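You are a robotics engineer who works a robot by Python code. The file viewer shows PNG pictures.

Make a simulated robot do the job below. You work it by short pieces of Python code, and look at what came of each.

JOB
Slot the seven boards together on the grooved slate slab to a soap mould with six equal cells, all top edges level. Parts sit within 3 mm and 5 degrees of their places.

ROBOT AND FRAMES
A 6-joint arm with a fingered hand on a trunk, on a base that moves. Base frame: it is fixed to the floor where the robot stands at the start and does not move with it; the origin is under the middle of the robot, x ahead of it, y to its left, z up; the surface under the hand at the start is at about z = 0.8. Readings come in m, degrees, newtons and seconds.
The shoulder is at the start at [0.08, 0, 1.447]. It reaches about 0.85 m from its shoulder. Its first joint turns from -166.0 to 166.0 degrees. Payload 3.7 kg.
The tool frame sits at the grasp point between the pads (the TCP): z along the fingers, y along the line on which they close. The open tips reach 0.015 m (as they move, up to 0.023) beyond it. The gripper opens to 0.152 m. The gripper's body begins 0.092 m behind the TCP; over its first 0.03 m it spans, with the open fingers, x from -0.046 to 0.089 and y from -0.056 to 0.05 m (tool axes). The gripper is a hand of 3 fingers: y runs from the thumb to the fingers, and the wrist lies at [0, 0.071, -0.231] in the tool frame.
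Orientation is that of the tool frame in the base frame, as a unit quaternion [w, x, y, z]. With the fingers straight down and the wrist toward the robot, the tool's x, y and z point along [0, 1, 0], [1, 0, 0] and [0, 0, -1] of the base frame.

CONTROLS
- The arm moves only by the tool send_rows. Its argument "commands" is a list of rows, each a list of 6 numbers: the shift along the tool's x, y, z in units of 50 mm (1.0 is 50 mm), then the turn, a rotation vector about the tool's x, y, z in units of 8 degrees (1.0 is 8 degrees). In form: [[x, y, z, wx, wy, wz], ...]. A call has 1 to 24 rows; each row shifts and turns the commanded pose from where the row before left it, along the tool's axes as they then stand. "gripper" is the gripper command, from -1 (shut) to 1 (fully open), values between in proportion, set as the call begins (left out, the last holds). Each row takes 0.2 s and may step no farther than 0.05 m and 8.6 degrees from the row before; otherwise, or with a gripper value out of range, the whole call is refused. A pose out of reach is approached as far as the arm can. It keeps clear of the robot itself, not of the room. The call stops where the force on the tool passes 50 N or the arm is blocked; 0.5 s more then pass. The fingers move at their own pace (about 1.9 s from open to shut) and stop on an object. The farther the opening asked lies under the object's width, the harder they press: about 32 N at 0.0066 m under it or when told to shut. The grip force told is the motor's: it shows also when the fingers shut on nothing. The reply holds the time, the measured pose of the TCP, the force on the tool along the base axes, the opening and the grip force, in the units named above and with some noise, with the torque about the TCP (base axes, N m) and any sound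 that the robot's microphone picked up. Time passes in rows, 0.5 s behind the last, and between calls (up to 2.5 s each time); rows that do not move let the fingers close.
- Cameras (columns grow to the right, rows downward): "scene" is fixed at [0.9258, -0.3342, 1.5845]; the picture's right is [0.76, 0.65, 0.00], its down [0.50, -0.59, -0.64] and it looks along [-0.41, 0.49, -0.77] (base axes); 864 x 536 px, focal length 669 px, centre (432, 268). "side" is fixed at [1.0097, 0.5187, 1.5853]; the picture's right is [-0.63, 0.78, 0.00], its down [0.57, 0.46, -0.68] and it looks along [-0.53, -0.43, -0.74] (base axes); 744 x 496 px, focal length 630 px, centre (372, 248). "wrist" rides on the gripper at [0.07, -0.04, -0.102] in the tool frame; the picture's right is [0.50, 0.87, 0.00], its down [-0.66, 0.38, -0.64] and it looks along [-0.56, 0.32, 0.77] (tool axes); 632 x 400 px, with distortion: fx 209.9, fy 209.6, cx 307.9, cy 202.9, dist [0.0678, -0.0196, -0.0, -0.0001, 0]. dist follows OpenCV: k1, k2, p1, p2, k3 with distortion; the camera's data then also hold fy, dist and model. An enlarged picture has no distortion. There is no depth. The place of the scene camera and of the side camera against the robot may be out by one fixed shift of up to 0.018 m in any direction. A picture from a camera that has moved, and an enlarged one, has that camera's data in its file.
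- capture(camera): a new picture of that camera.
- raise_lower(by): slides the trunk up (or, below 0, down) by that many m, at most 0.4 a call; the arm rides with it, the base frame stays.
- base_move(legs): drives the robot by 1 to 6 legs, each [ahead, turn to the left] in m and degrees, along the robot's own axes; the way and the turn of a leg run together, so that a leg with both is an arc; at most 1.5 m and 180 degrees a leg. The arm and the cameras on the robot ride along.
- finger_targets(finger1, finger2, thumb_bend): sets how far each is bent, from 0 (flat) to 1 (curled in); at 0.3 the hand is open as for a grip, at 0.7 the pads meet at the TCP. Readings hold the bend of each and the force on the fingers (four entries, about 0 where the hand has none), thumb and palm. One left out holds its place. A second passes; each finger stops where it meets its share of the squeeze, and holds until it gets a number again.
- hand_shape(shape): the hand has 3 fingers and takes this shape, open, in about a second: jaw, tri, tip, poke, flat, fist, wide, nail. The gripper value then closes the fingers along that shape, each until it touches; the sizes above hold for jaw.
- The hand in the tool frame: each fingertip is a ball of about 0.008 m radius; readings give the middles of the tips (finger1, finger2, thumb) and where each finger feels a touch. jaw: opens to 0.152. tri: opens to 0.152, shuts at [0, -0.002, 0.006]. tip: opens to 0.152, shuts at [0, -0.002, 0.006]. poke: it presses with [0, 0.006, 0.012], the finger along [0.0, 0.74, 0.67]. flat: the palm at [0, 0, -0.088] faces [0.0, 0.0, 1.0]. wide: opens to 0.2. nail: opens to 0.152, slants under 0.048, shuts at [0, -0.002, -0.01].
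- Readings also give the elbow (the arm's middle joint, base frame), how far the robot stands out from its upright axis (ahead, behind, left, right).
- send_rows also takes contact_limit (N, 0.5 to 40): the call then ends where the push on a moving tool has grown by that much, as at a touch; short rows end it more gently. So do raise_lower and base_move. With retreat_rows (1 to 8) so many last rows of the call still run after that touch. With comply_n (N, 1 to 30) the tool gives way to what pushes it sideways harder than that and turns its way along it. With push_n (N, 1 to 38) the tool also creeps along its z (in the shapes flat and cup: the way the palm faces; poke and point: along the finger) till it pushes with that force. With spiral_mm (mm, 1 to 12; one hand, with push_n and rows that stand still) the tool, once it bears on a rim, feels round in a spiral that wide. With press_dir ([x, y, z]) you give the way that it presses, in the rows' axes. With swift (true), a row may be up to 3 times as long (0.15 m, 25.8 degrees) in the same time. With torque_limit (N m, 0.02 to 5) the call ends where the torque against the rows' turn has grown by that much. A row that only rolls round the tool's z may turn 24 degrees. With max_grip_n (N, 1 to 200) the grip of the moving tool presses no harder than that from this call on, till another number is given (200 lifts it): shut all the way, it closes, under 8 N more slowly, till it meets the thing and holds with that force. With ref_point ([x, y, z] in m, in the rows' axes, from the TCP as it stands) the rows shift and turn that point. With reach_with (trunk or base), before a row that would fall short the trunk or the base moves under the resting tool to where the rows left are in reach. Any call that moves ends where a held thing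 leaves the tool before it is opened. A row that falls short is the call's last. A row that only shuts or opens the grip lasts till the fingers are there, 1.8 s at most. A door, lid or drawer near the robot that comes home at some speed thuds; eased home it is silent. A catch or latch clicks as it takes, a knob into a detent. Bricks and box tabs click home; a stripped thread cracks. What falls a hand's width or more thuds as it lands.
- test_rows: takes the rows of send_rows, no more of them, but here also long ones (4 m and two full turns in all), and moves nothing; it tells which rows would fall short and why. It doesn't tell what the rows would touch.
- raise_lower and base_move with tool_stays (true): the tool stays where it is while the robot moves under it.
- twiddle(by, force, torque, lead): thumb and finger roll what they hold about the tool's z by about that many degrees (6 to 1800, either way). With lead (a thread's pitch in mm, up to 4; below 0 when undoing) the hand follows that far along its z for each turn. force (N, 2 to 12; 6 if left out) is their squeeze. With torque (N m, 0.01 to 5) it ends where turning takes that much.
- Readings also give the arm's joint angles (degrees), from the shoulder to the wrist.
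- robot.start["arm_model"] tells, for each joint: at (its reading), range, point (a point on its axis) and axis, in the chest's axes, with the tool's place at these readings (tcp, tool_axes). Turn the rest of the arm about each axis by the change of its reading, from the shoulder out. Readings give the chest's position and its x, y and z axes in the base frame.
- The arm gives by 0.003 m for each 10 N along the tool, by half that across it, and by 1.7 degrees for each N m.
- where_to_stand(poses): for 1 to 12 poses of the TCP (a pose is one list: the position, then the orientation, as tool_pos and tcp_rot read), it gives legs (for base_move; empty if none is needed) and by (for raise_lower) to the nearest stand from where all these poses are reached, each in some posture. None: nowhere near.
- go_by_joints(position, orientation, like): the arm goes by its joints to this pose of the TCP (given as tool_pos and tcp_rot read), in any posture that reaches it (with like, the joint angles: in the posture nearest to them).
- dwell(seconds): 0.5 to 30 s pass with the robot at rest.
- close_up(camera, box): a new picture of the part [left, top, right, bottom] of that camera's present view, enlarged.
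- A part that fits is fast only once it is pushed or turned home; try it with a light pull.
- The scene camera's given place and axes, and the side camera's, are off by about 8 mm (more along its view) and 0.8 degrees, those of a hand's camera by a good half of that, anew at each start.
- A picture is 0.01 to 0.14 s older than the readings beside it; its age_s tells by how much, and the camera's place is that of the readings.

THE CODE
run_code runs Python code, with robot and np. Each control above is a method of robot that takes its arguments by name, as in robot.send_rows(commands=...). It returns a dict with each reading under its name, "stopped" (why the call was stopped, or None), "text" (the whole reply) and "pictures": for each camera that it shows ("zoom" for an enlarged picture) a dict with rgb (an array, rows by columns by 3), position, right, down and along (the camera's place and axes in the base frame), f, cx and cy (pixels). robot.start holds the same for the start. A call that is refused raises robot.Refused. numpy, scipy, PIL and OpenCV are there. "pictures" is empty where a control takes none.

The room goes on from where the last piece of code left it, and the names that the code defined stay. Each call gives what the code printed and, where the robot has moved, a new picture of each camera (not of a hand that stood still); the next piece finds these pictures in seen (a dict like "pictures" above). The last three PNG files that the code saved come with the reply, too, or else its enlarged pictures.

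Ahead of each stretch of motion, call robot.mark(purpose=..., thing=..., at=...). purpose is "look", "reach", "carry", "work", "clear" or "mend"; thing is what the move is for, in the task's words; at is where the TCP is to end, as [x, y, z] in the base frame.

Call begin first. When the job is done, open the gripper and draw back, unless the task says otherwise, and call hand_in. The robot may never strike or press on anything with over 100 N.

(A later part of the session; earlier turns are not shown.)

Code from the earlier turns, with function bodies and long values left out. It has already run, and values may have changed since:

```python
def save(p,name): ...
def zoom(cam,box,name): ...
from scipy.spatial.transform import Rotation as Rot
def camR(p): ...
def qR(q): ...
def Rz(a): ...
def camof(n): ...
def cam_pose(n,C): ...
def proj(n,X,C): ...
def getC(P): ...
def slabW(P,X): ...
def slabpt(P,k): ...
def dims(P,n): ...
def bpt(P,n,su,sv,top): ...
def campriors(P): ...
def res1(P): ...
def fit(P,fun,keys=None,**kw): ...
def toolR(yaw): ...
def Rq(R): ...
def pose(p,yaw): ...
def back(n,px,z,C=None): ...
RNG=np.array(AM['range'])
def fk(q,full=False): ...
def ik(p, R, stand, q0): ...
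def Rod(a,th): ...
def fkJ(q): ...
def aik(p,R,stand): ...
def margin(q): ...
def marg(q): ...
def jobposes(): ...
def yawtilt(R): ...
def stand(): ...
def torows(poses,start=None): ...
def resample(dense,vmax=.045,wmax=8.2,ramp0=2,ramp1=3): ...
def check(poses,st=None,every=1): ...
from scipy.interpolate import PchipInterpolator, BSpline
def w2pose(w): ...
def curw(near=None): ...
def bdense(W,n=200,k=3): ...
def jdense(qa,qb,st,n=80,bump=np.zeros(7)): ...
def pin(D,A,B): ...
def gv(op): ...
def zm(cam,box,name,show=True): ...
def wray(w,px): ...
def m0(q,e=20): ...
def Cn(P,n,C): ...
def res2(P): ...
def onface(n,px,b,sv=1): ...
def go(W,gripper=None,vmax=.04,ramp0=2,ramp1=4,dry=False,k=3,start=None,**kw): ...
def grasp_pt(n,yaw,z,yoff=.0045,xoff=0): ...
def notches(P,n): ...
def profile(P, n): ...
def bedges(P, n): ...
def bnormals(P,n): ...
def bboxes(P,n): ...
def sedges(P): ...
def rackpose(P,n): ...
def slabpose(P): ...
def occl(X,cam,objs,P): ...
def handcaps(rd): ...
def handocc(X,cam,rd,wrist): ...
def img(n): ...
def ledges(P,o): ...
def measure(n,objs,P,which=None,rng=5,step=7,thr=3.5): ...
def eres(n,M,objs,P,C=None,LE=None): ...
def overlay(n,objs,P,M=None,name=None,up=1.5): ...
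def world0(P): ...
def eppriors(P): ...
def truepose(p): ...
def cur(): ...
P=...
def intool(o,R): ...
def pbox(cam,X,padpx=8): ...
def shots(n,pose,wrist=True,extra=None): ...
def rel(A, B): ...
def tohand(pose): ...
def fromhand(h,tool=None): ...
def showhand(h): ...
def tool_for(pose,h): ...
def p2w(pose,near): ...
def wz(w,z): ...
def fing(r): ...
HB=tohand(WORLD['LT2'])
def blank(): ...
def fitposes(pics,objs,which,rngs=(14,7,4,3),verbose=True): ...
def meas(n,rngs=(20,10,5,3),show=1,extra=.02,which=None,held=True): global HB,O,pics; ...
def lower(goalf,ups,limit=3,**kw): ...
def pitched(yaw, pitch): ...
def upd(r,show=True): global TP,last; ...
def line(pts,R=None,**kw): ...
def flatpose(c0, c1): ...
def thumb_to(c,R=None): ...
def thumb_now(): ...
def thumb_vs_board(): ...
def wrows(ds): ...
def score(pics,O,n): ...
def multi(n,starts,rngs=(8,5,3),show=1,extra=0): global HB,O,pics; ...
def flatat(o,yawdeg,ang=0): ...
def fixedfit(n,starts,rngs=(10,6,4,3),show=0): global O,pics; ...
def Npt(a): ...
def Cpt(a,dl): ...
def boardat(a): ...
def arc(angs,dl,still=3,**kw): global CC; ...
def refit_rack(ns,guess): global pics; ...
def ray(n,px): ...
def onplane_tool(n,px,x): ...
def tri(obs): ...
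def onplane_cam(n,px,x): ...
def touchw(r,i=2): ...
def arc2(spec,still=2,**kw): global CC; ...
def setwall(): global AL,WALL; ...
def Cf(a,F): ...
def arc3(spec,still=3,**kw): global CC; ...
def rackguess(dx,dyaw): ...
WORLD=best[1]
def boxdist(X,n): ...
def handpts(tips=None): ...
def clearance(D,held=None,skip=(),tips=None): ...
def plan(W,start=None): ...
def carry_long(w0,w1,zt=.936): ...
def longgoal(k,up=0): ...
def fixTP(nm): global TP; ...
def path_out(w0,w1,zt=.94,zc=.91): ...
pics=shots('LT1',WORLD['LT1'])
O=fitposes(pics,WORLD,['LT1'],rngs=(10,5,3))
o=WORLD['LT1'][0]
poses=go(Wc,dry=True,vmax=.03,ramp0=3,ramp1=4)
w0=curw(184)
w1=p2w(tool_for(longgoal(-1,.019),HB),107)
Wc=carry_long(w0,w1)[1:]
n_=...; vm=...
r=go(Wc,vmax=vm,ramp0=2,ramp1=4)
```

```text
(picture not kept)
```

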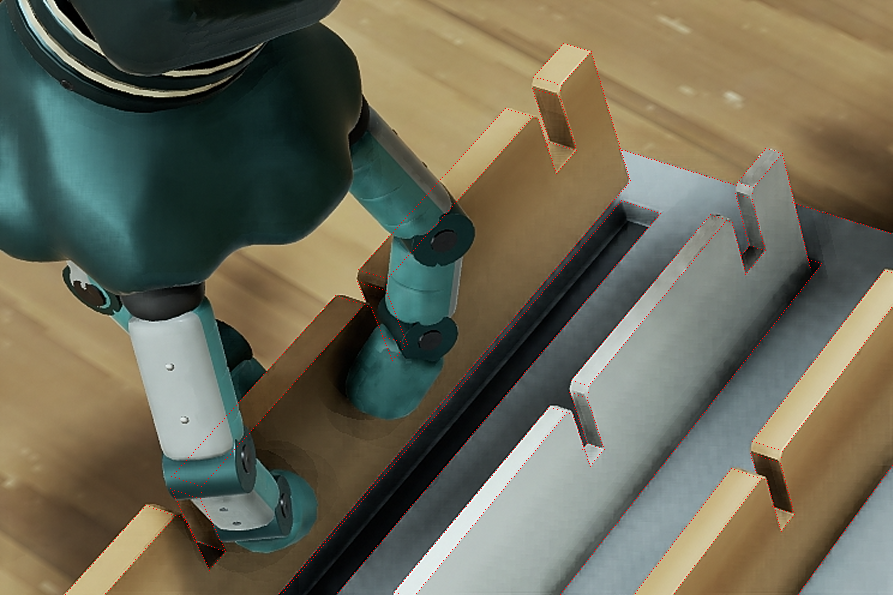

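```python
robot.mark(purpose='carry',thing='third long board',at=[float(v) for v in tool_for(longgoal(-1,0),HB)[0]])
r=lower(lambda u:longgoal(-1,u),[.016,.011,.007,.0045,.0025,.001,0,-.0008],limit=2.5); fing(r)
meas('LT1',show=1,rngs=(10,5,3)); print('vs goal',rel(WORLD['LT1'],longgoal(-1,-.0008)))
```

```text
t 138.4 stop stopped in row 8: the force on the tool changed by as much as was asked; the commanded pose now lies on the row's line, as far along as the tool got pos [ 0.771  -0.1469  0.8615] yaw/tilt [106.74   0.75  -0.16] F [0.5, -0.7, 0.6] open 0.0169 gf 5.0 q [1.7, 12.1, 0.0, 78.9, -37.8, -74.9, -109.7] chest 1.4471
  bend [0.61, 0.6, 0.7] ff [2.8, 2.4, 0.0, 0.0, 5.7, 0.1] tips [[22.6, 12.3, 5.9], [-22.7, 12.8, 6.4], [-0.4, -9.5, 6.8]] touch [[0.0219, 0.0056, 0.0065], [-0.0236, 0.0068, 0.0058], [-0.0003, -0.003, 0.0068]]
  fit rms 0.65 sd [0.05 0.07 0.1  0.15 0.07 0.03] wrist off [ 3.89  2.27 -2.29  0.88 -0.75 -0.8 ] [('sc', 66, 0.02), ('sc', 1, 0.29), ('sd', 120, 0.24), ('sd', 141, 0.25), ('wr', 119, 0.54), ('wr', 229, 0.52)]
  (wrist fit not used)
in hand mm [ -0.97   4.49 -12.33] deg [ 1.1   0.14 -0.5 ]
vs goal (array([0.19, 1.86, 0.94]), array([-1.85, -0.  , -0.  ]))
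at 138 s; pictures: scene, wrist, side, ov_sd_62_0.png
```

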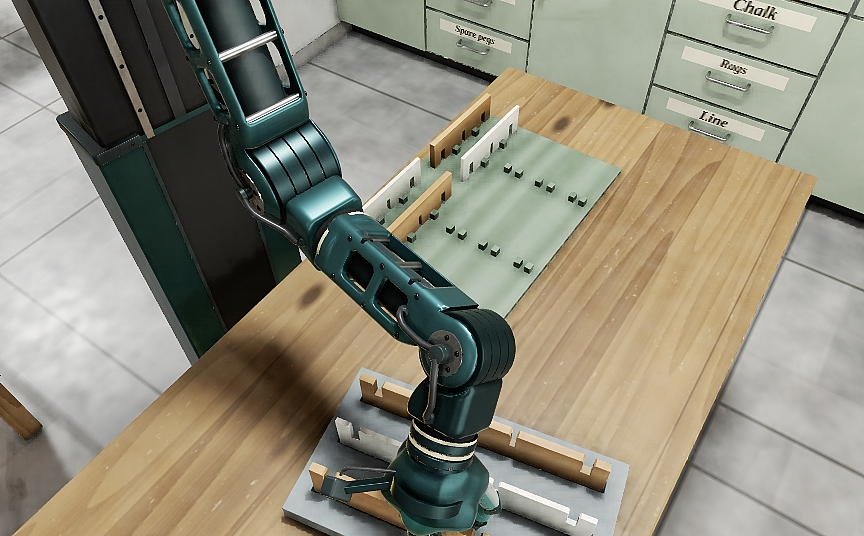

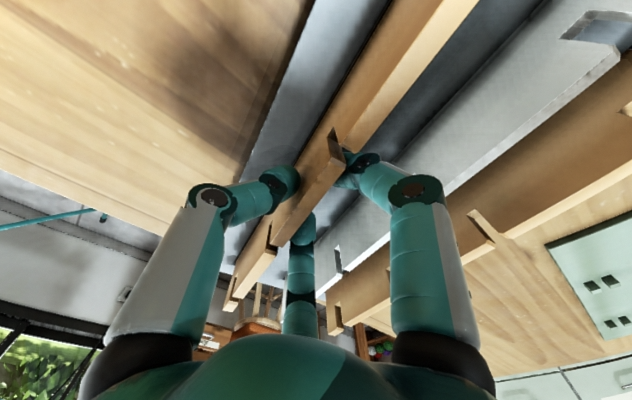

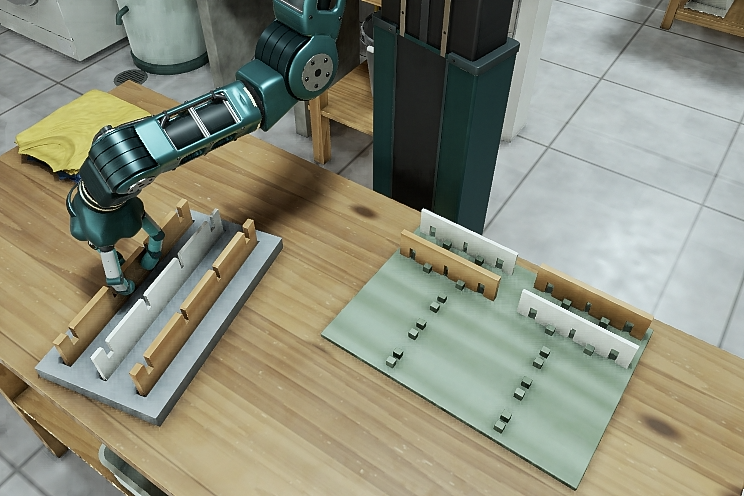

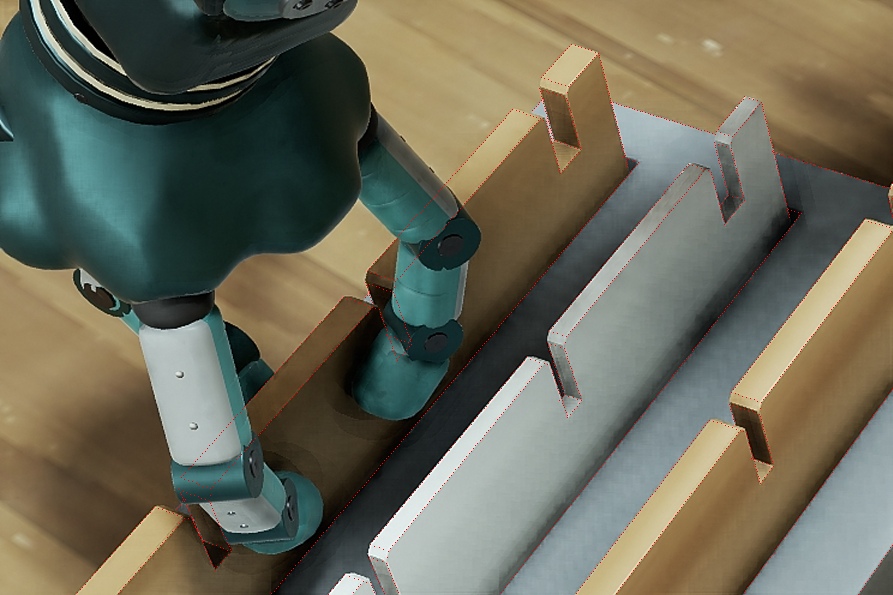

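```python
WORLD['LT1']=longgoal(-1,-.0008)
r=upd(robot.capture(camera='wrist')) if False else None
meas('LT1',show=2,rngs=(20,10,5,3),held=False); print('vs goal',rel(WORLD['LT1'],longgoal(-1,-.0008)))
```

```text
fit rms 0.77 sd [0.05 0.09 0.12 0.16 0.08 0.03] wrist off [ 6.23 -0.46  3.58  0.24 -1.53 -0.79] [('sc', 66, 0.19), ('sc', 1, 0.27), ('sd', 120, 0.26), ('sd', 140, 0.23), ('wr', 117, 0.92), ('wr', 234, 0.42)]
  (wrist fit not used)
in hand mm [ -0.9    4.39 -12.1 ] deg [ 1.17  0.19 -0.44]
vs goal (array([0.11, 1.75, 0.71]), array([-1.92,  0.05, -0.07]))
at 138 s; pictures: ov_sd_63_0.png, ov_wr_63_0.png
```

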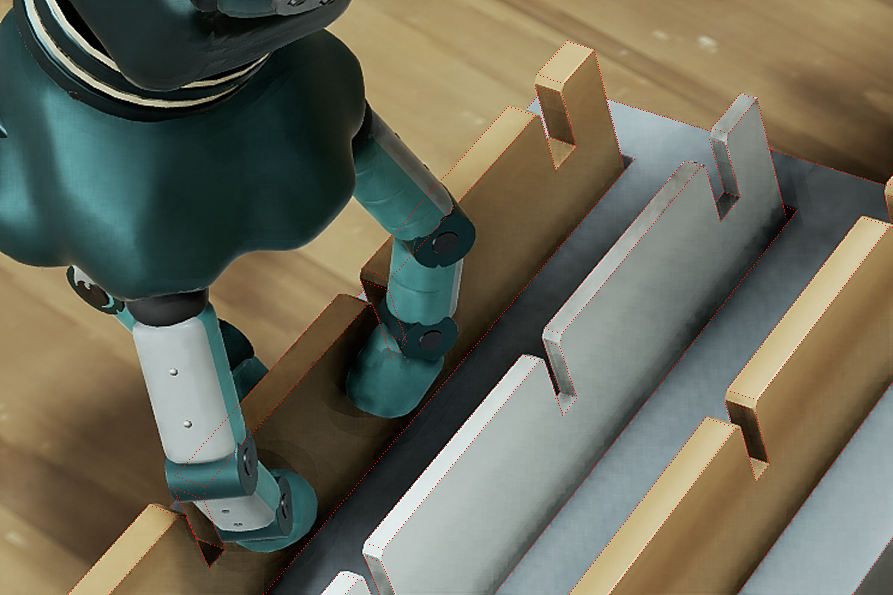

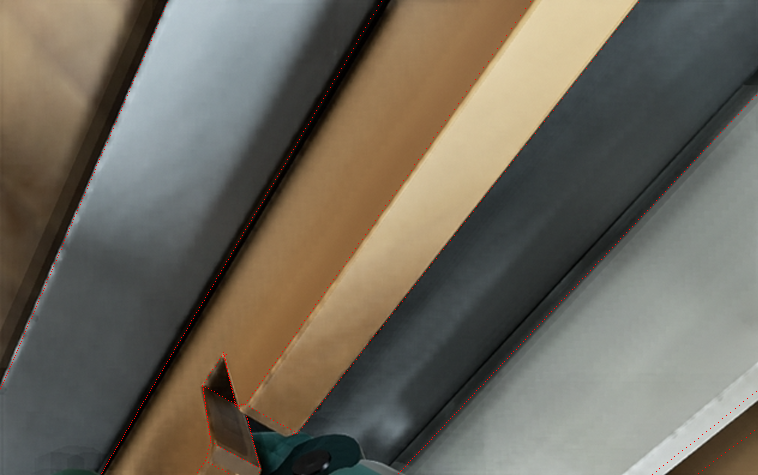

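```python
st=stand(); print(st, RNG)
US=[-.1276,-.0419,.0419,.1276]
print({k:P[k] for k in P if not k.startswith('ex_') and not k[:2] in('sc','sd')})
for cz in (1.41,1.43,1.447,1.46,1.478):
    s_=(st[0],st[1],st[2],cz); print('chest',cz)
    for n in ('SW1','ST1','SW2','ST2'):
        o=WORLD[n][0]
        print('  ',n,'yaw4',[round(marg(aik([o[0],o[1],z_],toolR(np.radians(4.4)),s_))) for z_ in(.857,.875,.895,.915,.935)],' yaw184',[round(marg(aik([o[0],o[1],z_],toolR(np.radians(184.4)),s_))) for z_ in(.857,.875,.895,.915,.935)])
    for u in US:
        o=slabW(P,[u,0,0])[0]
        print('  ',u,'yaw-163',[round(marg(aik([o[0],o[1],z_],toolR(np.radians(-162.8)),s_))) for z_ in(.87,.889,.915,.935)],' yaw17',[round(marg(aik([o[0],o[1],z_],toolR(np.radians(17.2)),s_))) for z_ in(.87,.889,.915,.935)])
```

```text
(0.305, -0.0165, np.float64(-0.10861422157573021), 1.4471) [[-164.  164.]
 [ -66.  124.]
 [   0.    0.]
 [   2.  147.]
 [-164.  164.]
 [-115.   55.]
 [-172.  172.]]
{'sx': np.float64(0.7524825750544836), 'sy': np.float64(-0.08514019920212143), 'syaw': np.float64(0.30097917636466737), 'sz': np.float64(0.823612170098939), 'a': np.float64(0.17428345735038367), 'b': np.float64(0.09948202707012663), 'g': np.float64(0.15405361998526393), 'p': np.float64(0.061888079235307904), 'w1': np.float64(0.00736010913886432), 'w2': np.float64(0.005462151371264426), 'sh': np.float64(0.023590458587168794), 'Ls': np.float64(0.17111276567635397), 'Ll': np.float64(0.30262826120040687), 'Hs': np.float64(0.04926286698314365), 'Hl': np.float64(0.05517029793406091), 'tT': np.float64(0.009766532634195963), 'tW': np.float64(0.005838493267076007), 'zb': np.float64(0.8092579624719037), 'SW1x': np.float64(0.3942829619980766), 'SW1y': np.float64(0.19944590162770867), 'SW1a': np.float64(0.09666573957964489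), 'ST1x': np.float64(0.4538257476115476), 'ST1y': np.float64(0.20522744012776933), 'ST1a': np.float64(0.09714001674271092), 'ST2x': np.float64(0.3740663316214283), 'ST2y': np.float64(0.407771767795043), 'ST2a': np.float64(0.09667883852229942), 'SW2x': np.float64(0.4335581500125204), 'SW2y': np.float64(0.41353757397922436), 'SW2a': np.float64(0.09666374981451234), 'LT1x': np.float64(0.5031459570080014), 'LT1y': np.float64(0.31523809669378866), 'LT1a': np.float64(0.09661354357819901), 'LT2x': np.float64(0.5626552237888542), 'LT2y': np.float64(0.3210948220775287), 'LT2a': np.float64(0.09685765205524668), 'LWx': np.float64(0.6221773595937523), 'LWy': np.float64(0.32675411934694426), 'LWa': np.float64(0.09689395191001365), 'side0': np.float64(0.001735620834594556), 'side1': np.float64(0.013136711689498624), 'side2': np.float64(0.005416506594661354), 'side3': np.float64(0.0020783488176816097), 'side4': np.float64(-0.0036490210513143934), 'side5': np.float64(-0.0071323174930402805), 'wrist0': np.float64(0.004331941709726781), 'wrist1': np.float64(0.00015240002647391062), 'wrist2': np.float64(-0.004156299206809857), 'wrist3': np.float64(0.0022616028782561862), 'wrist4': np.float64(0.007861261167420362), 'wrist5': np.float64(-0.0012294067650544954), 'com0': np.float64(0.0039464412116108575), 'com1': np.float64(0.004130502410673781), 'com2': np.float64(-0.013302678327219515), 'e0_0': np.float64(5.276641548504096e-06), 'e0_1': np.float64(2.9403945163812406e-05), 'e0_2': np.float64(-0.0001270561576189397), 'e0_3': np.float64(-0.000702563461660532), 'e0_4': np.float64(0.00021017057885444092), 'e0_5': np.float64(-0.00024026178906767014), 'e1_0': np.float64(8.486641918034301e-05), 'e1_1': np.float64(0.00017504724995231748), 'e1_2': np.float64(0.0001417343278481545), 'e1_3': np.float64(-8.46511950645534e-06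), 'e1_4': np.float64(7.402909233837461e-05), 'e1_5': np.float64(-0.0011311107368368498), 'e2_0': np.float64(-0.0002622051198778121), 'e2_1': np.float64(7.473379381330421e-05), 'e2_2': np.float64(-0.00019619198479776245), 'e2_3': np.float64(4.808917206187199e-05), 'e2_4': np.float64(-0.00039262064577090695), 'e2_5': np.float64(-2.4428904642754855e-05), 'un1': np.float64(0.04186119197422494), 'un2': np.float64(0.12756085827793448), 'us': np.float64(0.06179745292394846), 'nT': np.float64(0.011079753061616496), 'nW': np.float64(0.007051963894945984), 'dL': np.float64(0.02539656768056651), 'dS': np.float64(0.025466901753853737), 'ch': 0.002, 'cv': 0.003, 'e3_0': np.float64(0.00022460185044202643), 'e3_1': np.float64(-0.00035794679303084677), 'e3_2': np.float64(9.75252516221389e-05), 'e3_3': np.float64(0.0010681905687513053), 'e3_4': np.float64(0.0004479677230154255), 'e3_5': np.float64(0.0017591329705139696)}
chest 1.41
   SW1 yaw4 [3, 0, -3, -7, -10]  yaw184 [7, 4, 0, -3, -6]
   ST1 yaw4 [-5, -8, -11, -14, -17]  yaw184 [16, 13, 10, 6, 3]
   SW2 yaw4 [15, 11, 8, 4, 1]  yaw184 [23, 20, 17, 14, 11]
   ST2 yaw4 [17, 14, 11, 8, 5]  yaw184 [19, 16, 12, 9, 6]
   -0.1276 yaw-163 [29, 25, 20, 17]  yaw17 [-21, -24, -29, -33]
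   -0.0419 yaw-163 [29, 28, 25, 24]  yaw17 [-19, -23, -28, -31]
   0.0419 yaw-163 [22, 21, 19, 18]  yaw17 [-10, -15, -20, -24]
   0.1276 yaw-163 [19, 17, 16, 15]  yaw17 [-99, -99, -99, -99]
chest 1.43
   SW1 yaw4 [6, 3, 0, -3, -7]  yaw184 [10, 7, 4, 0, -3]
   ST1 yaw4 [-1, -4, -8, -11, -14]  yaw184 [20, 17, 13, 10, 6]
   SW2 yaw4 [19, 15, 11, 8, 4]  yaw184 [27, 24, 20, 17, 14]
   ST2 yaw4 [21, 18, 14, 11, 8]  yaw184 [23, 19, 16, 12, 9]
   -0.1276 yaw-163 [33, 29, 24, 20]  yaw17 [-17, -21, -26, -29]
   -0.0419 yaw-163 [31, 30, 27, 25]  yaw17 [-15, -19, -24, -28]
   0.0419 yaw-163 [24, 22, 20, 19]  yaw17 [-5, -10, -16, -20]
   0.1276 yaw-163 [20, 19, 17, 16]  yaw17 [-99, -99, -99, -99]
chest 1.447
   SW1 yaw4 [9, 6, 3, -1, -4]  yaw184 [13, 10, 6, 3, 0]
   ST1 yaw4 [2, -2, -5, -8, -12]  yaw184 [22, 19, 16, 13, 9]
   SW2 yaw4 [19, 18, 14, 11, 7]  yaw184 [29, 27, 23, 20, 17]
   ST2 yaw4 [25, 21, 17, 14, 10]  yaw184 [26, 22, 19, 15, 12]
   -0.1276 yaw-163 [37, 33, 27, 23]  yaw17 [-14, -17, -22, -26]
   -0.0419 yaw-163 [33, 31, 29, 27]  yaw17 [-11, -16, -21, -25]
   0.0419 yaw-163 [25, 24, 22, 20]  yaw17 [0, -6, -12, -17]
   0.1276 yaw-163 [22, 20, 18, 17]  yaw17 [-99, -99, -99, -99]
chest 1.46
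   SW1 yaw4 [11, 8, 5, 2, -2]  yaw184 [15, 12, 9, 5, 2]
   ST1 yaw4 [4, 1, -3, -6, -9]  yaw184 [25, 22, 18, 15, 12]
   SW2 yaw4 [13, 21, 17, 13, 9]  yaw184 [25, 29, 26, 22, 19]
   ST2 yaw4 [21, 24, 20, 16, 13]  yaw184 [23, 25, 21, 17, 14]
   -0.1276 yaw-163 [40, 35, 30, 26]  yaw17 [-11, -15, -20, -24]
   -0.0419 yaw-163 [34, 32, 30, 28]  yaw17 [-9, -13, -18, -22]
   0.0419 yaw-163 [27, 25, 23, 21]  yaw17 [5, -2, -9, -14]
   0.1276 yaw-163 [23, 21, 19, 18]  yaw17 [-99, -99, -99, -99]
chest 1.478
   SW1 yaw4 [14, 11, 8, 5, 1]  yaw184 [18, 15, 12, 8, 5]
   ST1 yaw4 [7, 4, 0, -3, -6]  yaw184 [28, 25, 21, 18, 15]
   SW2 yaw4 [1, 13, 21, 17, 13]  yaw184 [17, 25, 29, 25, 22]
   ST2 yaw4 [13, 21, 23, 19, 16]  yaw184 [15, 23, 25, 21, 17]
   -0.1276 yaw-163 [44, 39, 34, 29]  yaw17 [-7, -11, -17, -20]
   -0.0419 yaw-163 [36, 34, 32, 30]  yaw17 [-4, -9, -14, -19]
   0.0419 yaw-163 [28, 26, 24, 23]  yaw17 [-99, 4, -4, -10]
   0.1276 yaw-163 [26, 23, 21, 19]  yaw17 [-99, -99, -99, -99]
at 138 s; pictures: none, as the robot has not moved
```

```python
def mjob(s_,zs=(.857,.925),verbose=False):
    ms={}
    for n in ('SW1','ST1','SW2','ST2'):
        o=WORLD[n][0]; ms[n]=min(marg(aik([o[0],o[1],z_],toolR(np.radians(4.4)),s_)) for z_ in zs)
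    for u in US:
        o=slabW(P,[u,0,0])[0]; ms[u]=min(marg(aik([o[0],o[1],z_],toolR(np.radians(-162.8)),s_)) for z_ in(.88,.935))
    if verbose: print({k:round(v) for k,v in ms.items()})
    return min(ms.values())
def leg(s_,d,th):
    th=np.radians(th); h=s_[2]
    if abs(th)<1e-6: return (s_[0]+d*np.cos(h),s_[1]+d*np.sin(h),h,s_[3])
    return (s_[0]+d/th*(np.sin(h+th)-np.sin(h)),s_[1]-d/th*(np.cos(h+th)-np.cos(h)),h+th,s_[3])
res=[]
for d in np.arange(-.12,.041,.01):
    for th in range(-40,41,10):
        for cz in (1.41,1.43,1.447,1.46,1.475):
            s_=leg((st[0],st[1],st[2],cz),d,th); res.append((round(mjob(s_),1),round(d,2),th,cz))
res.sort(reverse=True); print(res[:15])
print([x for x in res if x[2]==0][:10]); print([x for x in res if x[2]==0 and x[3]==1.447][:5]);print([x for x in res if x[3]==1.447][:8])
```

```text
[(np.float64(-0.0), np.float64(0.04), 0, 1.475), (np.float64(-0.7), np.float64(0.04), 10, 1.475), (np.float64(-1.4), np.float64(0.03), 0, 1.475), (np.float64(-1.8), np.float64(0.04), 20, 1.475), (np.float64(-2.2), np.float64(0.04), -10, 1.46), (np.float64(-2.2), np.float64(0.03), 10, 1.475), (np.float64(-2.5), np.float64(0.04), 0, 1.46), (np.float64(-2.7), np.float64(0.02), 0, 1.475), (np.float64(-3.2), np.float64(0.04), 10, 1.46), (np.float64(-3.3), np.float64(0.03), 20, 1.475), (np.float64(-3.4), np.float64(0.04), 30, 1.475), (np.float64(-3.5), np.float64(0.03), -10, 1.46), (np.float64(-3.5), np.float64(0.02), 10, 1.475), (np.float64(-3.9), np.float64(0.03), 0, 1.46), (np.float64(-4.0), np.float64(0.01), 0, 1.475)]
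[(np.float64(-0.0), np.float64(0.04), 0, 1.475), (np.float64(-1.4), np.float64(0.03), 0, 1.475), (np.float64(-2.5), np.float64(0.04), 0, 1.46), (np.float64(-2.7), np.float64(0.02), 0, 1.475), (np.float64(-3.9), np.float64(0.03), 0, 1.46), (np.float64(-4.0), np.float64(0.01), 0, 1.475), (np.float64(-4.7), np.float64(0.04), 0, 1.447), (np.float64(-5.2), np.float64(0.02), 0, 1.46), (np.float64(-5.3), np.float64(-0.0), 0, 1.475), (np.float64(-6.0), np.float64(0.03), 0, 1.447)]
[(np.float64(-4.7), np.float64(0.04), 0, 1.447), (np.float64(-6.0), np.float64(0.03), 0, 1.447), (np.float64(-7.4), np.float64(0.02), 0, 1.447), (np.float64(-8.7), np.float64(0.01), 0, 1.447), (np.float64(-10.0), np.float64(-0.0), 0, 1.447)]
[(np.float64(-4.3), np.float64(0.04), -10, 1.447), (np.float64(-4.7), np.float64(0.04), 0, 1.447), (np.float64(-5.4), np.float64(0.04), 10, 1.447), (np.float64(-5.6), np.float64(0.03), -10, 1.447), (np.float64(-6.0), np.float64(0.03), 0, 1.447), (np.float64(-6.2), np.float64(0.03), -20, 1.447), (np.float64(-6.5), np.float64(0.04), 20, 1.447), (np.float64(-6.6), np.float64(0.02), -20, 1.447)]
at 138 s; pictures: none, as the robot has not moved
```

```python
p_=cur()[0]
robot.mark(purpose='clear',thing='third long board',at=[float(p_[0]),float(p_[1]),float(p_[2]+.03)])
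r=robot.finger_targets(finger1=.56,finger2=.56,thumb_bend=.58); fing(r)
r=upd(r); 
meas('LT1',show=1,rngs=(10,5,3),held=False); print('vs goal',rel(WORLD['LT1'],longgoal(-1,-.0008)))
```

```text
bend [0.57, 0.56, 0.66] ff [0.0, 0.1, 0.1, 0.0, 0.0, 0.1] tips [[30.2, 17.5, 5.9], [-30.5, 17.0, 5.8], [0.3, -17.8, 7.1]] touch None
t 139.7 stop None pos [ 0.7701 -0.1451  0.8606] yaw/tilt [106.75   0.67  -0.18] F [0.16, -0.08, 0.02] open 0.0286 gf 0.0 q [1.6, 12.0, 0.0, 79.1, -37.8, -75.0, -109.7] chest 1.4471
  fit rms 0.55 sd [0.05 0.07 0.1  0.14 0.07 0.03] wrist off [ 0.88  1.91 -1.12  0.39 -0.   -0.12] [('sc', 67, 0.19), ('sc', 0, 0.0), ('sd', 128, 0.27), ('sd', 137, 0.23), ('wr', 109, 0.46), ('wr', 248, 0.37)]
  (wrist fit not used)
in hand mm [ -1.32   0.6  -12.97] deg [-0.69  0.23 -0.44]
vs goal (array([ 0.16, -0.07,  0.66]), array([ 0.02,  0.05, -0.05]))
at 140 s; pictures: scene, wrist, side, ov_sd_64_0.png
```

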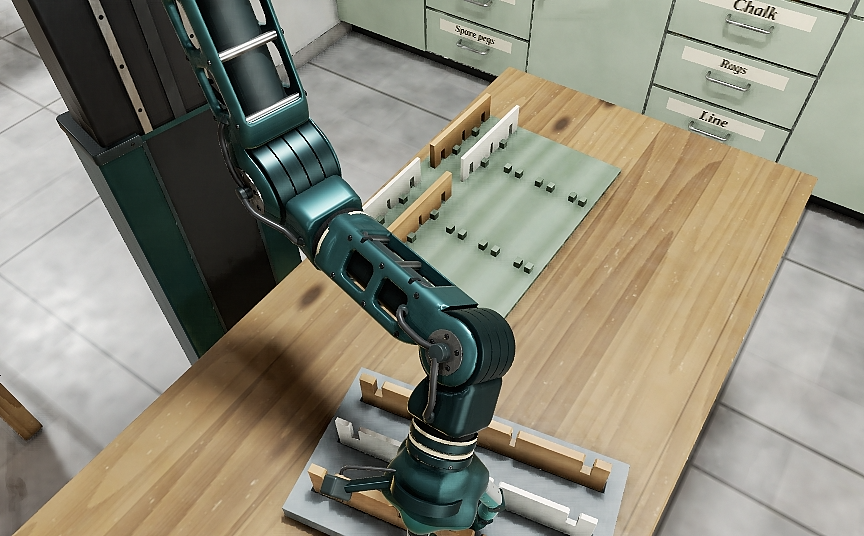

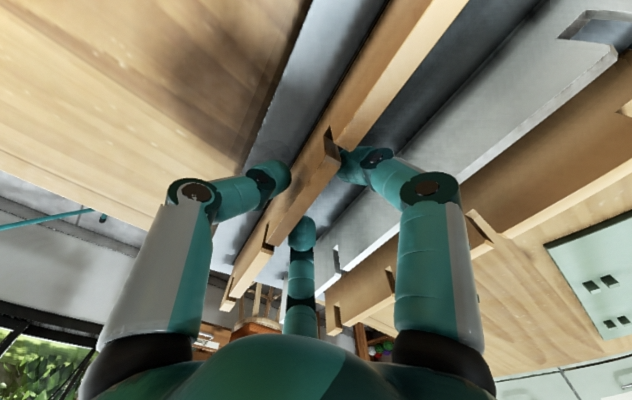

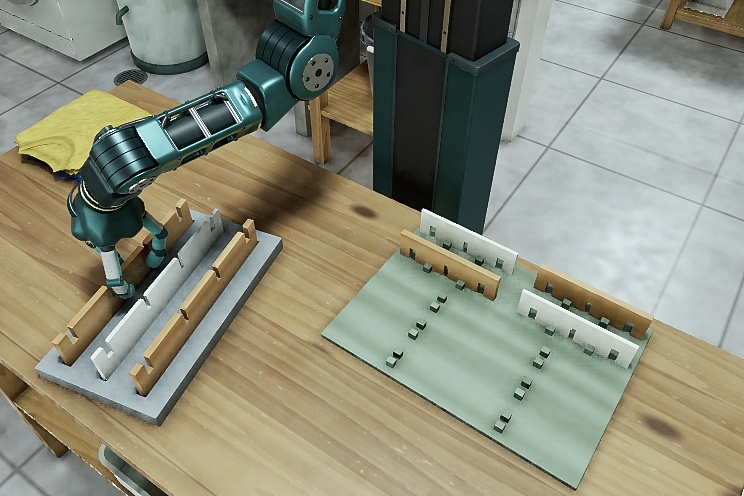

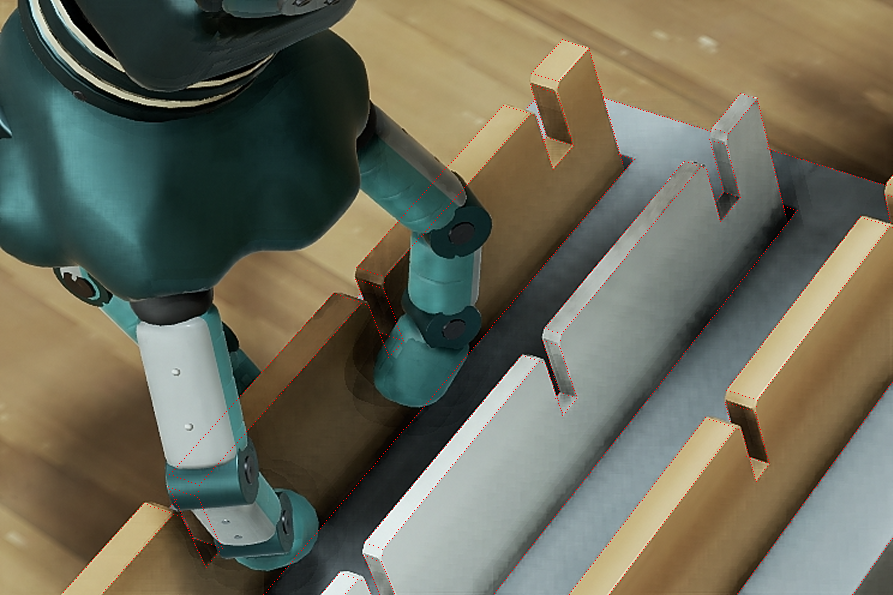

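```python
r=upd(robot.raise_lower(by=.03)); fing(r); print(r['text'][:300])
st=stand(); print(st)
o=WORLD['SW1'][0]
wS=np.array([o[0],o[1],o[2]+.035,4.42,0,0])
A=w2pose(wz(curw(107)*[1,1,1,1,0,0],.925)); B=w2pose(wz(wS,.915))
qa=aik(*A,st); qb=aik(*B,st); print(qa,qb)
for bump in ([0]*7,[0,-10,0,0,0,0,0],[0,-10,0,-5,0,-8,0]):
    D=pin(jdense(qa,qb,st,bump=np.array(bump,float)),A,B)
    ps=resample(D,vmax=.045,ramp0=0,ramp1=0); print(bump,len(ps)); check(ps,every=2)
```

```text
t 140.7 stop None pos [ 0.7695 -0.1447  0.8906] yaw/tilt [106.76   0.65  -0.18] F [-0.5, 0.6, 0.7] open 0.0377 gf 0.0 q [1.6, 12.0, 0.0, 79.6, -37.7, -75.4, -110.1] chest 1.4746
  bend [0.56, 0.56, 0.6] ff [0.1, 0.1, 0.1, 0.1, 0.0, 0.0] tips [[30.4, 17.2, 6.1], [-30.5, 17.0, 5.8], [0.3, -26.2, 6.6]] touch None
time: 140.7
tool_pos: [0.7697, -0.1452, 0.8913]
tcp_rot: [0.002, -0.145, 0.989, -0.006]
wrist_force: [-0.5, 0.6, 0.7]
ft_torque: [0.03, -0.02, -0.04]
opening: 0.0377
gripper_force: 0.0
shape: fingers
bend: [0.56, 0.56, 0.6]
finger forces: [0.1, 0.1, 0.1, 0.1, 0.0, 0.0]
fingertips: [[0.0304, 0.0172, 
(0.3054, -0.0179, np.float64(-0.10861422157573021), 1.4746)
[   1.65     11.7446    0.       87.6524  -36.1593  -82.0019 -115.089 ] [ -80.691    -9.513     0.      110.0824   40.2838 -110.8546   81.4478]
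[0, 0, 0, 0, 0, 0, 0] 18
0 [ 0.781 -0.102  0.92 ] [104.  -4.  -6.] [  -2.   11.    0.   89.  -33.  -83. -106.] 32
2 [ 0.794 -0.013  0.918] [ 97. -14. -14.] [-10.   9.   0.  91. -26. -86. -88.] 29
4 [0.79  0.075 0.922] [ 89. -26. -18.] [-18.   7.   0.  93. -18. -89. -68.] 26
6 [0.766 0.153 0.928] [ 76. -38. -15.] [-27.   4.   0.  96.  -9. -92. -46.] 23
8 [0.722 0.214 0.93 ] [ 56. -44.  -3.] [-37.   2.   0.  98.  -0. -96. -23.] 19
10 [0.66  0.255 0.926] [ 34. -40.  11.] [-47.  -1.   0. 101.   9. -99.   0.] 16
12 [0.583 0.271 0.918] [ 19. -29.  17.] [ -57.   -3.    0.  104.   18. -102.   24.] 13
14 [0.498 0.261 0.911] [ 11. -16.  15.] [ -67.   -6.    0.  106.   27. -106.   48.] 9
16 [0.416 0.226 0.911] [ 6. -5.  6.] [ -76.   -8.    0.  109.   36. -109.   71.] 6
17 [0.379 0.201 0.915] [ 4. -0. -0.] [ -81.  -10.    0.  110.   40. -111.   81.] 4
[0, -10, 0, 0, 0, 0, 0] 17
0 [ 0.768 -0.103  0.912] [104.  -4.  -4.] [  -2.   10.    0.   89.  -33.  -83. -107.] 32
2 [ 0.754 -0.02   0.89 ] [ 96. -14. -10.] [ -9.   5.   0.  91. -26. -86. -89.] 29
4 [0.723 0.059 0.876] [ 86. -24. -11.] [-18.  -0.   0.  93. -18. -89. -68.] 26
6 [0.682 0.121 0.869] [ 71. -32.  -6.] [-27.  -5.   0.  96.  -9. -92. -46.] 23
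8 [0.635 0.164 0.867] [ 52. -35.   2.] [-37.  -8.   0.  98.  -0. -96. -23.] 19
10 [0.583 0.193 0.869] [ 34. -31.  10.] [-47. -10.   0. 101.   9. -99.   2.] 16
12 [0.524 0.211 0.875] [ 20. -21.  13.] [ -58.  -11.    0.  104.   19. -103.   28.] 12
14 [0.455 0.216 0.89 ] [ 11. -10.  10.] [ -69.  -11.    0.  107.   30. -107.   54.] 8
16 [0.379 0.201 0.915] [ 4. -0. -0.] [ -81.  -10.    0.  110.   40. -111.   81.] 4
[0, -10, 0, -5, 0, -8, 0] 16
0 [ 0.762 -0.106  0.909] [103.  -4.  -3.] [  -1.   10.    0.   88.  -33.  -84. -108.] 31
2 [ 0.736 -0.03   0.881] [ 95. -13.  -5.] [ -8.   5.   0.  89. -27. -89. -91.] 26
4 [0.694 0.041 0.858] [ 83. -21.  -3.] [-17.   1.   0.  89. -19. -94. -71.] 21
6 [0.64  0.098 0.842] [ 67. -24.   2.] [-26.  -4.   0.  91. -10. -99. -48.] 16
8 [0.587 0.134 0.836] [ 50. -23.   7.] [ -37.   -8.    0.   93.   -0. -103.  -23.] 12
10 [0.537 0.16  0.841] [ 35. -18.   9.] [ -48.  -11.    0.   97.   10. -107.    4.] 8
12 [0.485 0.183 0.86 ] [ 21. -12.   8.] [ -61.  -11.    0.  101.   22. -109.   34.] 6
14 [0.417 0.201 0.895] [ 9. -4.  4.] [ -75.  -10.    0.  107.   35. -111.   67.] 4
15 [0.379 0.201 0.915] [ 4. -0. -0.] [ -81.  -10.    0.  110.   40. -111.   81.] 4
at 141 s; pictures: scene, wrist, side
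```

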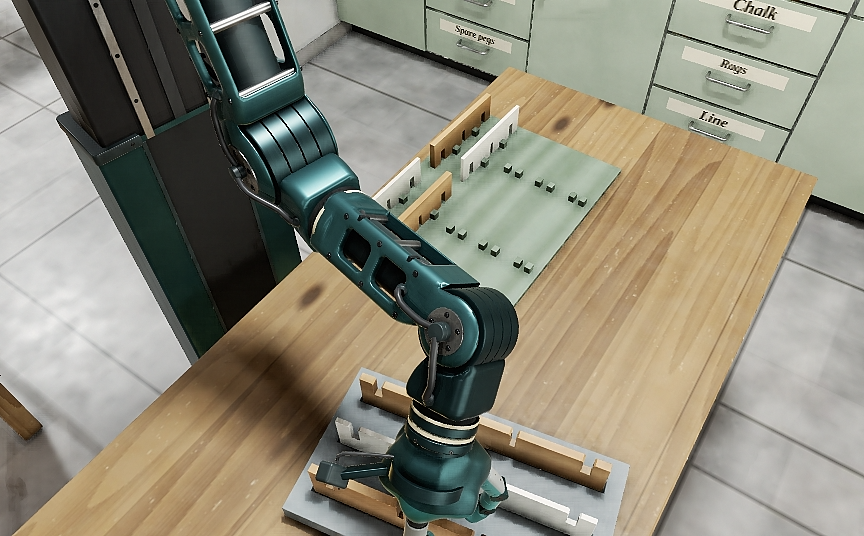

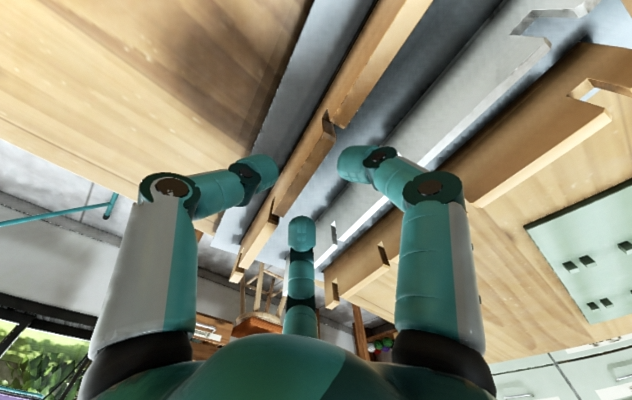

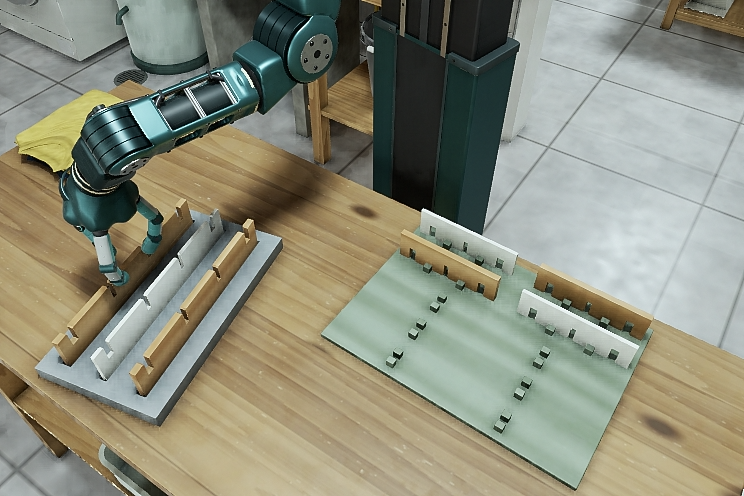

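```python
def jspline(Q,st,n=120,k=3):
    Q=np.array(Q,float); k=min(k,len(Q)-1); t=np.r_[[0]*k,np.linspace(0,1,len(Q)-k+1),[1]*k]; out=[]
    for q_ in BSpline(t,Q,k)(np.linspace(0,1,n)):
        p_,R_,_,_=fkJ(q_); U,_,Vt=np.linalg.svd(R_); out.append((Rz(st[2])@p_+np.array([st[0],st[1],st[3]]),Rz(st[2])@U@Vt))
    return out
wS=np.array([o[0],o[1],o[2]+.036,4.42,0,0]); 
qn=aik(*cur(),st); qa=aik(*w2pose(wz(curw(107)*[1,1,1,1,0,0],.935)),st); qb=aik(*w2pose(wz(wS,.925)),st); qe=aik(*w2pose(wS),st)
for bp in ([0,-12,0,14,0,-8,0],[0,-14,0,20,0,-10,0],[0,-12,0,20,0,-10,0]):
    qm=(qa+qb)/2+np.array(bp,float)*1.4
    D=pin(jspline([qn,qa,qm,qb,qe],st),cur(),w2pose(wS))
    ps=resample(D,vmax=.045,ramp0=2,ramp1=3); print(bp,len(ps)); check(ps,every=2); clearance(D)
```

```text
[0, -12, 0, 14, 0, -8, 0] 20
0 [ 0.771 -0.137  0.902] [106.  -0.  -1.] [   1.   11.    0.   83.  -37.  -78. -110.] 37
2 [ 0.771 -0.064  0.914] [100.  -8.  -9.] [ -5.   8.   0.  92. -30. -86. -98.] 29
4 [0.759 0.023 0.921] [ 92. -19. -15.] [-13.   3.   0.  99. -22. -91. -79.] 24
6 [0.731 0.1   0.929] [ 80. -31. -14.] [-23.  -1.   0. 104. -13. -97. -58.] 18
8 [0.689 0.161 0.936] [ 63. -39.  -6.] [ -32.   -5.    0.  108.   -4. -101.  -34.] 14
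10 [0.634 0.204 0.937] [ 42. -39.   7.] [ -43.   -8.    0.  112.    5. -105.   -9.] 10
12 [0.571 0.228 0.932] [ 26. -31.  15.] [ -53.  -10.    0.  113.   15. -108.   17.] 7
14 [0.5   0.233 0.923] [ 15. -19.  15.] [ -64.  -10.    0.  113.   25. -110.   42.] 5
16 [0.427 0.219 0.914] [ 9. -7.  8.] [ -74.  -10.    0.  111.   34. -110.   65.] 5
18 [0.385 0.204 0.903] [ 5. -1.  1.] [ -80.  -10.    0.  108.   39. -109.   78.] 6
19 [0.379 0.201 0.894] [4. 0. 0.] [ -81.  -10.    0.  106.   39. -107.   78.] 8
  clearance mm: {'hand-SW1': (np.float64(23.6), 119), 'hand-LT1': (np.float64(6.6), 0), 'hand-LT2': (np.float64(21.9), 30), 'hand-LW': (np.float64(19.1), 14)} of 120
[0, -14, 0, 20, 0, -10, 0] 21
0 [ 0.771 -0.137  0.902] [106.  -0.  -1.] [   1.   11.    0.   83.  -37.  -78. -110.] 37
2 [ 0.771 -0.069  0.917] [100.  -7.  -9.] [ -5.   7.   0.  93. -30. -86. -99.] 29
4 [0.759 0.014 0.927] [ 92. -18. -15.] [-13.   3.   0. 100. -23. -92. -81.] 23
6 [0.734 0.088 0.939] [ 83. -30. -16.] [-21.  -2.   0. 106. -15. -97. -61.] 18
8 [0.695 0.149 0.949] [ 68. -39.  -9.] [ -30.   -6.    0.  112.   -6. -101.  -39.] 14
10 [0.644 0.193 0.953] [ 48. -42.   3.] [ -40.   -9.    0.  115.    3. -105.  -15.] 10
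12 [0.587 0.22  0.948] [ 30. -35.  14.] [ -50.  -11.    0.  117.   13. -108.    9.] 7
14 [0.522 0.231 0.937] [ 18. -24.  17.] [ -60.  -11.    0.  116.   22. -110.   34.] 5
16 [0.456 0.225 0.924] [ 11. -12.  12.] [ -70.  -11.    0.  114.   31. -111.   56.] 4
18 [0.399 0.209 0.91 ] [ 6. -3.  4.] [ -78.  -10.    0.  110.   37. -110.   74.] 5
20 [0.379 0.201 0.894] [4. 0. 0.] [ -81.  -10.    0.  106.   39. -107.   78.] 8
  clearance mm: {'hand-SW1': (np.float64(23.6), 119), 'hand-LT1': (np.float64(6.6), 0), 'hand-LT2': (np.float64(27.4), 23), 'hand-LW': (np.float64(20.6), 14)} of 120
[0, -12, 0, 20, 0, -10, 0] 21
0 [ 0.771 -0.138  0.902] [106.  -0.  -1.] [   1.   11.    0.   83.  -37.  -78. -110.] 37
2 [ 0.774 -0.068  0.919] [100.  -7. -10.] [ -5.   8.   0.  93. -30. -86. -99.] 29
4 [0.766 0.016 0.932] [ 93. -18. -16.] [-13.   4.   0. 100. -23. -92. -81.] 23
6 [0.743 0.092 0.946] [ 83. -30. -17.] [-21.  -1.   0. 107. -15. -97. -61.] 18
8 [0.705 0.155 0.957] [ 68. -40. -10.] [ -30.   -4.    0.  112.   -6. -102.  -39.] 13
10 [0.654 0.201 0.961] [ 47. -43.   3.] [ -40.   -7.    0.  115.    3. -105.  -15.] 10
12 [0.593 0.229 0.955] [ 29. -36.  14.] [ -51.   -9.    0.  117.   13. -108.   10.] 7
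14 [0.526 0.238 0.942] [ 18. -24.  17.] [ -61.  -10.    0.  116.   22. -110.   34.] 5
16 [0.457 0.23  0.926] [ 11. -12.  12.] [ -70.  -10.    0.  114.   31. -111.   57.] 4
18 [0.4   0.211 0.911] [ 6. -3.  4.] [ -78.  -10.    0.  110.   38. -110.   74.] 5
20 [0.379 0.201 0.894] [4. 0. 0.] [ -81.  -10.    0.  106.   39. -107.   78.] 8
  clearance mm: {'hand-SW1': (np.float64(23.6), 119), 'hand-LT1': (np.float64(6.6), 0), 'hand-LW': (np.float64(21.9), 14)} of 120
at 141 s; pictures: none, as the robot has not moved
```

```python
qm=(qa+qb)/2+np.array([0,-13,0,16,0,-9,0])*1.2
qu=aik(*w2pose(wz(curw(107)*[1,1,1,1,0,0],.912)),st)
D=pin(jspline([qn,qu,qa,qm,qb,qe],st),cur(),w2pose(wS))
ps=resample(D,vmax=.045,ramp0=2,ramp1=3); print(len(ps)); check(ps,every=3); clearance(D)
rows=torows(ps); t=robot.test_rows(commands=rows)['text']; print(t); assert t.startswith('every')
robot.mark(purpose='reach',thing='first thin short board',at=[float(v) for v in wS[:3]])
r=upd(robot.send_rows(commands=rows,gripper=gv(.046),max_grip_n=5)); fing(r)
meas('SW1',held=False,rngs=(10,5,3),show=2); print(WORLD['SW1'][0],np.degrees(Rot.from_matrix(WORLD['SW1'][1]).as_rotvec()))
```

```text
21
0 [ 0.77  -0.144  0.905] [107.   0.  -0.] [   1.   12.    0.   83.  -37.  -78. -112.] 37
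3 [ 0.766 -0.035  0.921] [ 97. -12. -11.] [ -8.   6.   0.  96. -27. -89. -93.] 26
6 [0.733 0.081 0.93 ] [ 83. -28. -15.] [-20.  -1.   0. 105. -16. -96. -63.] 19
9 [0.673 0.168 0.94 ] [ 59. -40.  -3.] [ -34.   -7.    0.  111.   -2. -103.  -29.] 12
12 [0.592 0.22  0.938] [ 31. -35.  13.] [ -50.  -10.    0.  114.   12. -107.    8.] 8
15 [0.494 0.232 0.924] [ 15. -18.  15.] [ -65.  -10.    0.  114.   26. -110.   44.] 5
18 [0.4   0.21  0.909] [ 6. -3.  4.] [ -78.  -10.    0.  110.   37. -110.   74.] 5
20 [0.379 0.201 0.894] [4. 0. 0.] [ -81.  -10.    0.  106.   39. -107.   78.] 8
  clearance mm: {'hand-SW1': (np.float64(23.6), 119), 'hand-LT1': (np.float64(6.6), 0), 'hand-LT2': (np.float64(26.0), 49), 'hand-LW': (np.float64(26.8), 42)} of 120
every row is in reach
fingertips at the last pose, as now bent (base frame): [[0.396, 0.233, 0.887], [0.4, 0.173, 0.887], [0.355, 0.199, 0.887]]
t 145.4 stop None pos [0.3796 0.2021 0.8936] yaw/tilt [ 4.27 -0.47 -0.11] F [0.7, 0.1, -0.3] open 0.045 gf 0.0 q [-80.7, -9.7, 0.0, 105.7, 38.8, -107.2, 78.4] chest 1.4746
  bend [0.58, 0.58, 0.58] ff [0.1, 0.0, 0.1, 0.0, 0.1, 0.0] tips [[27.4, 15.6, 5.7], [-26.8, 16.1, 6.3], [0.1, -30.7, 5.5]] touch None
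  fit rms 0.33 sd [0.08 0.05 0.09 0.06 0.12 0.04] wrist off [-1.43 -0.23  1.61 -0.15  0.11  0.1 ] [('sc', 237, 0.29), ('sd', 277, 0.26), ('wr', 201, 0.23), ('wr', 148, 0.24)]
in hand mm [-0.27 -0.36 34.87] deg [ 0.33 -0.01 -0.2 ]
[0.3792 0.201  0.8585] [-0.2055 -0.0189 94.4697]
at 145 s; pictures: scene, wrist, side, ov_sd_65_0.png, ov_wr_65_0.png
```

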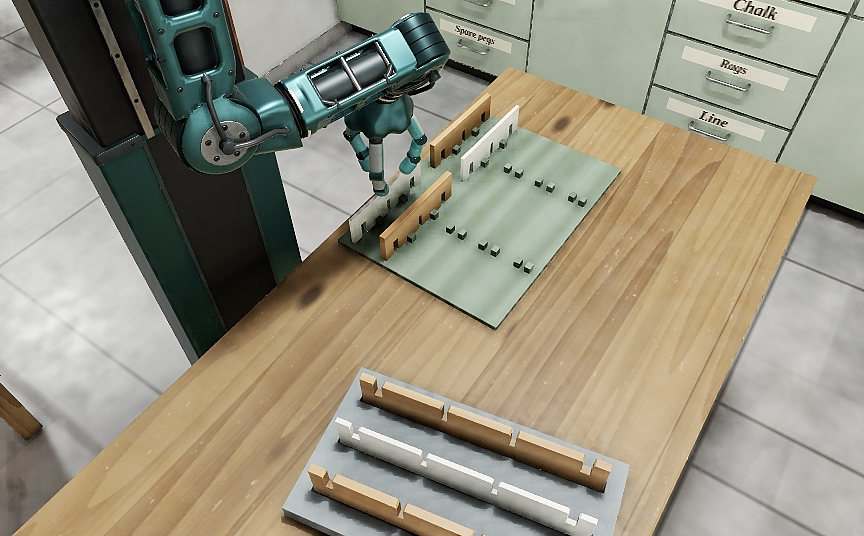

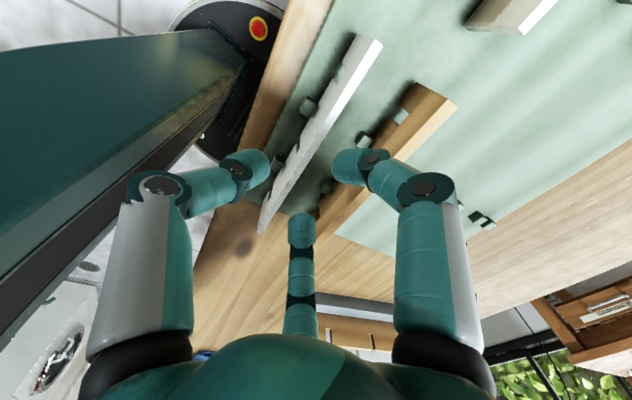

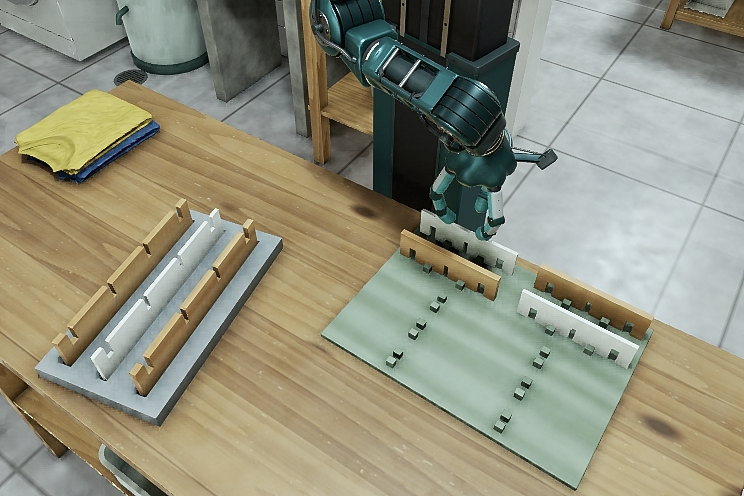

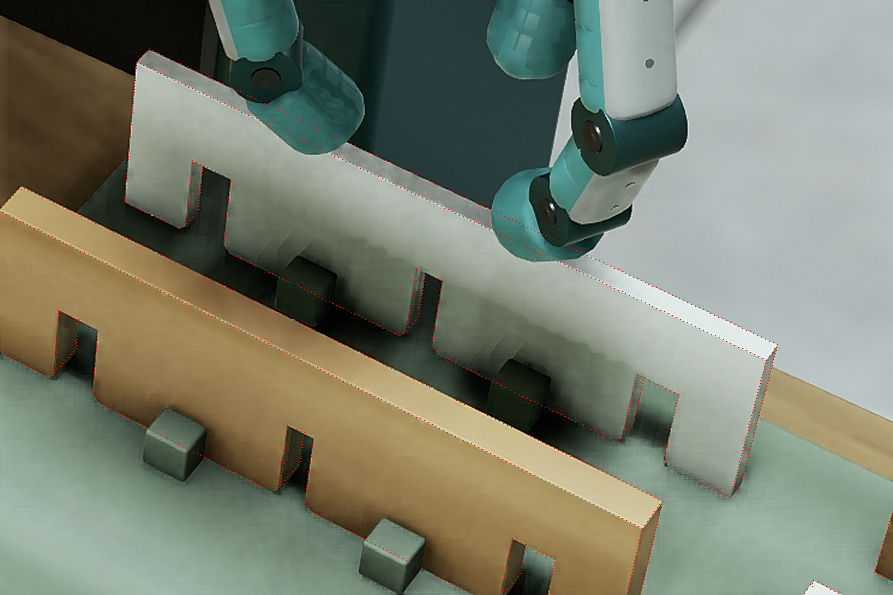

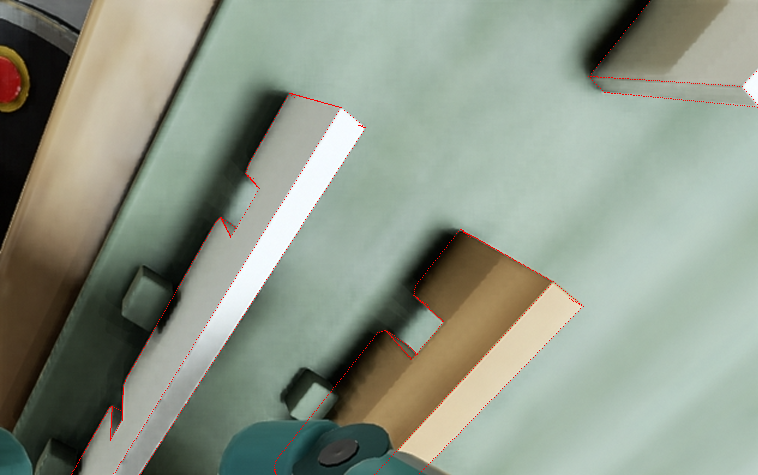

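```python
def pick_pose(n,dy=.0003,dz=-.0015):
    o_,Rb_=WORLD[n]; yaw_=np.degrees(np.arctan2(Rb_[1,0],Rb_[0,0]))-90
    ty_=np.array([np.cos(np.radians(yaw_)),np.sin(np.radians(yaw_))])
    return np.array([o_[0]-ty_[0]*dy,o_[1]-ty_[1]*dy,o_[2]+dz,yaw_,0,0])
w1=pick_pose('SW1'); print(w1)
robot.mark(purpose='reach',thing='first thin short board',at=[float(v) for v in w1[:3]])
r=go([wz(w1,w1[2]+.024),wz(w1,w1[2]+.012),w1],vmax=.015,ramp0=1,ramp1=2); fing(r)
meas('SW1',held=False,rngs=(10,5,3),show=0)
```

```text
[0.3789 0.201  0.857  4.4697 0.     0.    ]
t 146.7 stop None pos [0.3803 0.2006 0.8568] yaw/tilt [4.28 0.19 0.06] F [-0.1, 0.7, 0.3] open 0.045 gf 0.1 q [-79.7, -9.2, 0.0, 97.1, 38.1, -101.5, 72.6] chest 1.4746
  bend [0.58, 0.58, 0.58] ff [0.2, 0.1, 0.1, 0.1, 0.1, 0.0] tips [[27.4, 15.6, 5.7], [-26.8, 16.1, 6.3], [0.1, -30.7, 5.5]] touch None
  fit rms 0.34 sd [0.1  0.05 0.1  0.07 0.12 0.04] wrist off [-1.22 -0.08  0.58 -0.06  0.16  0.09] [('sc', 177, 0.45), ('sd', 252, 0.25), ('wr', 192, 0.22), ('wr', 200, 0.25)]
in hand mm [ 1.19 -0.81 -1.48] deg [-0.38 -0.16 -0.2 ]
at 147 s; pictures: scene, wrist, side, none.png
```

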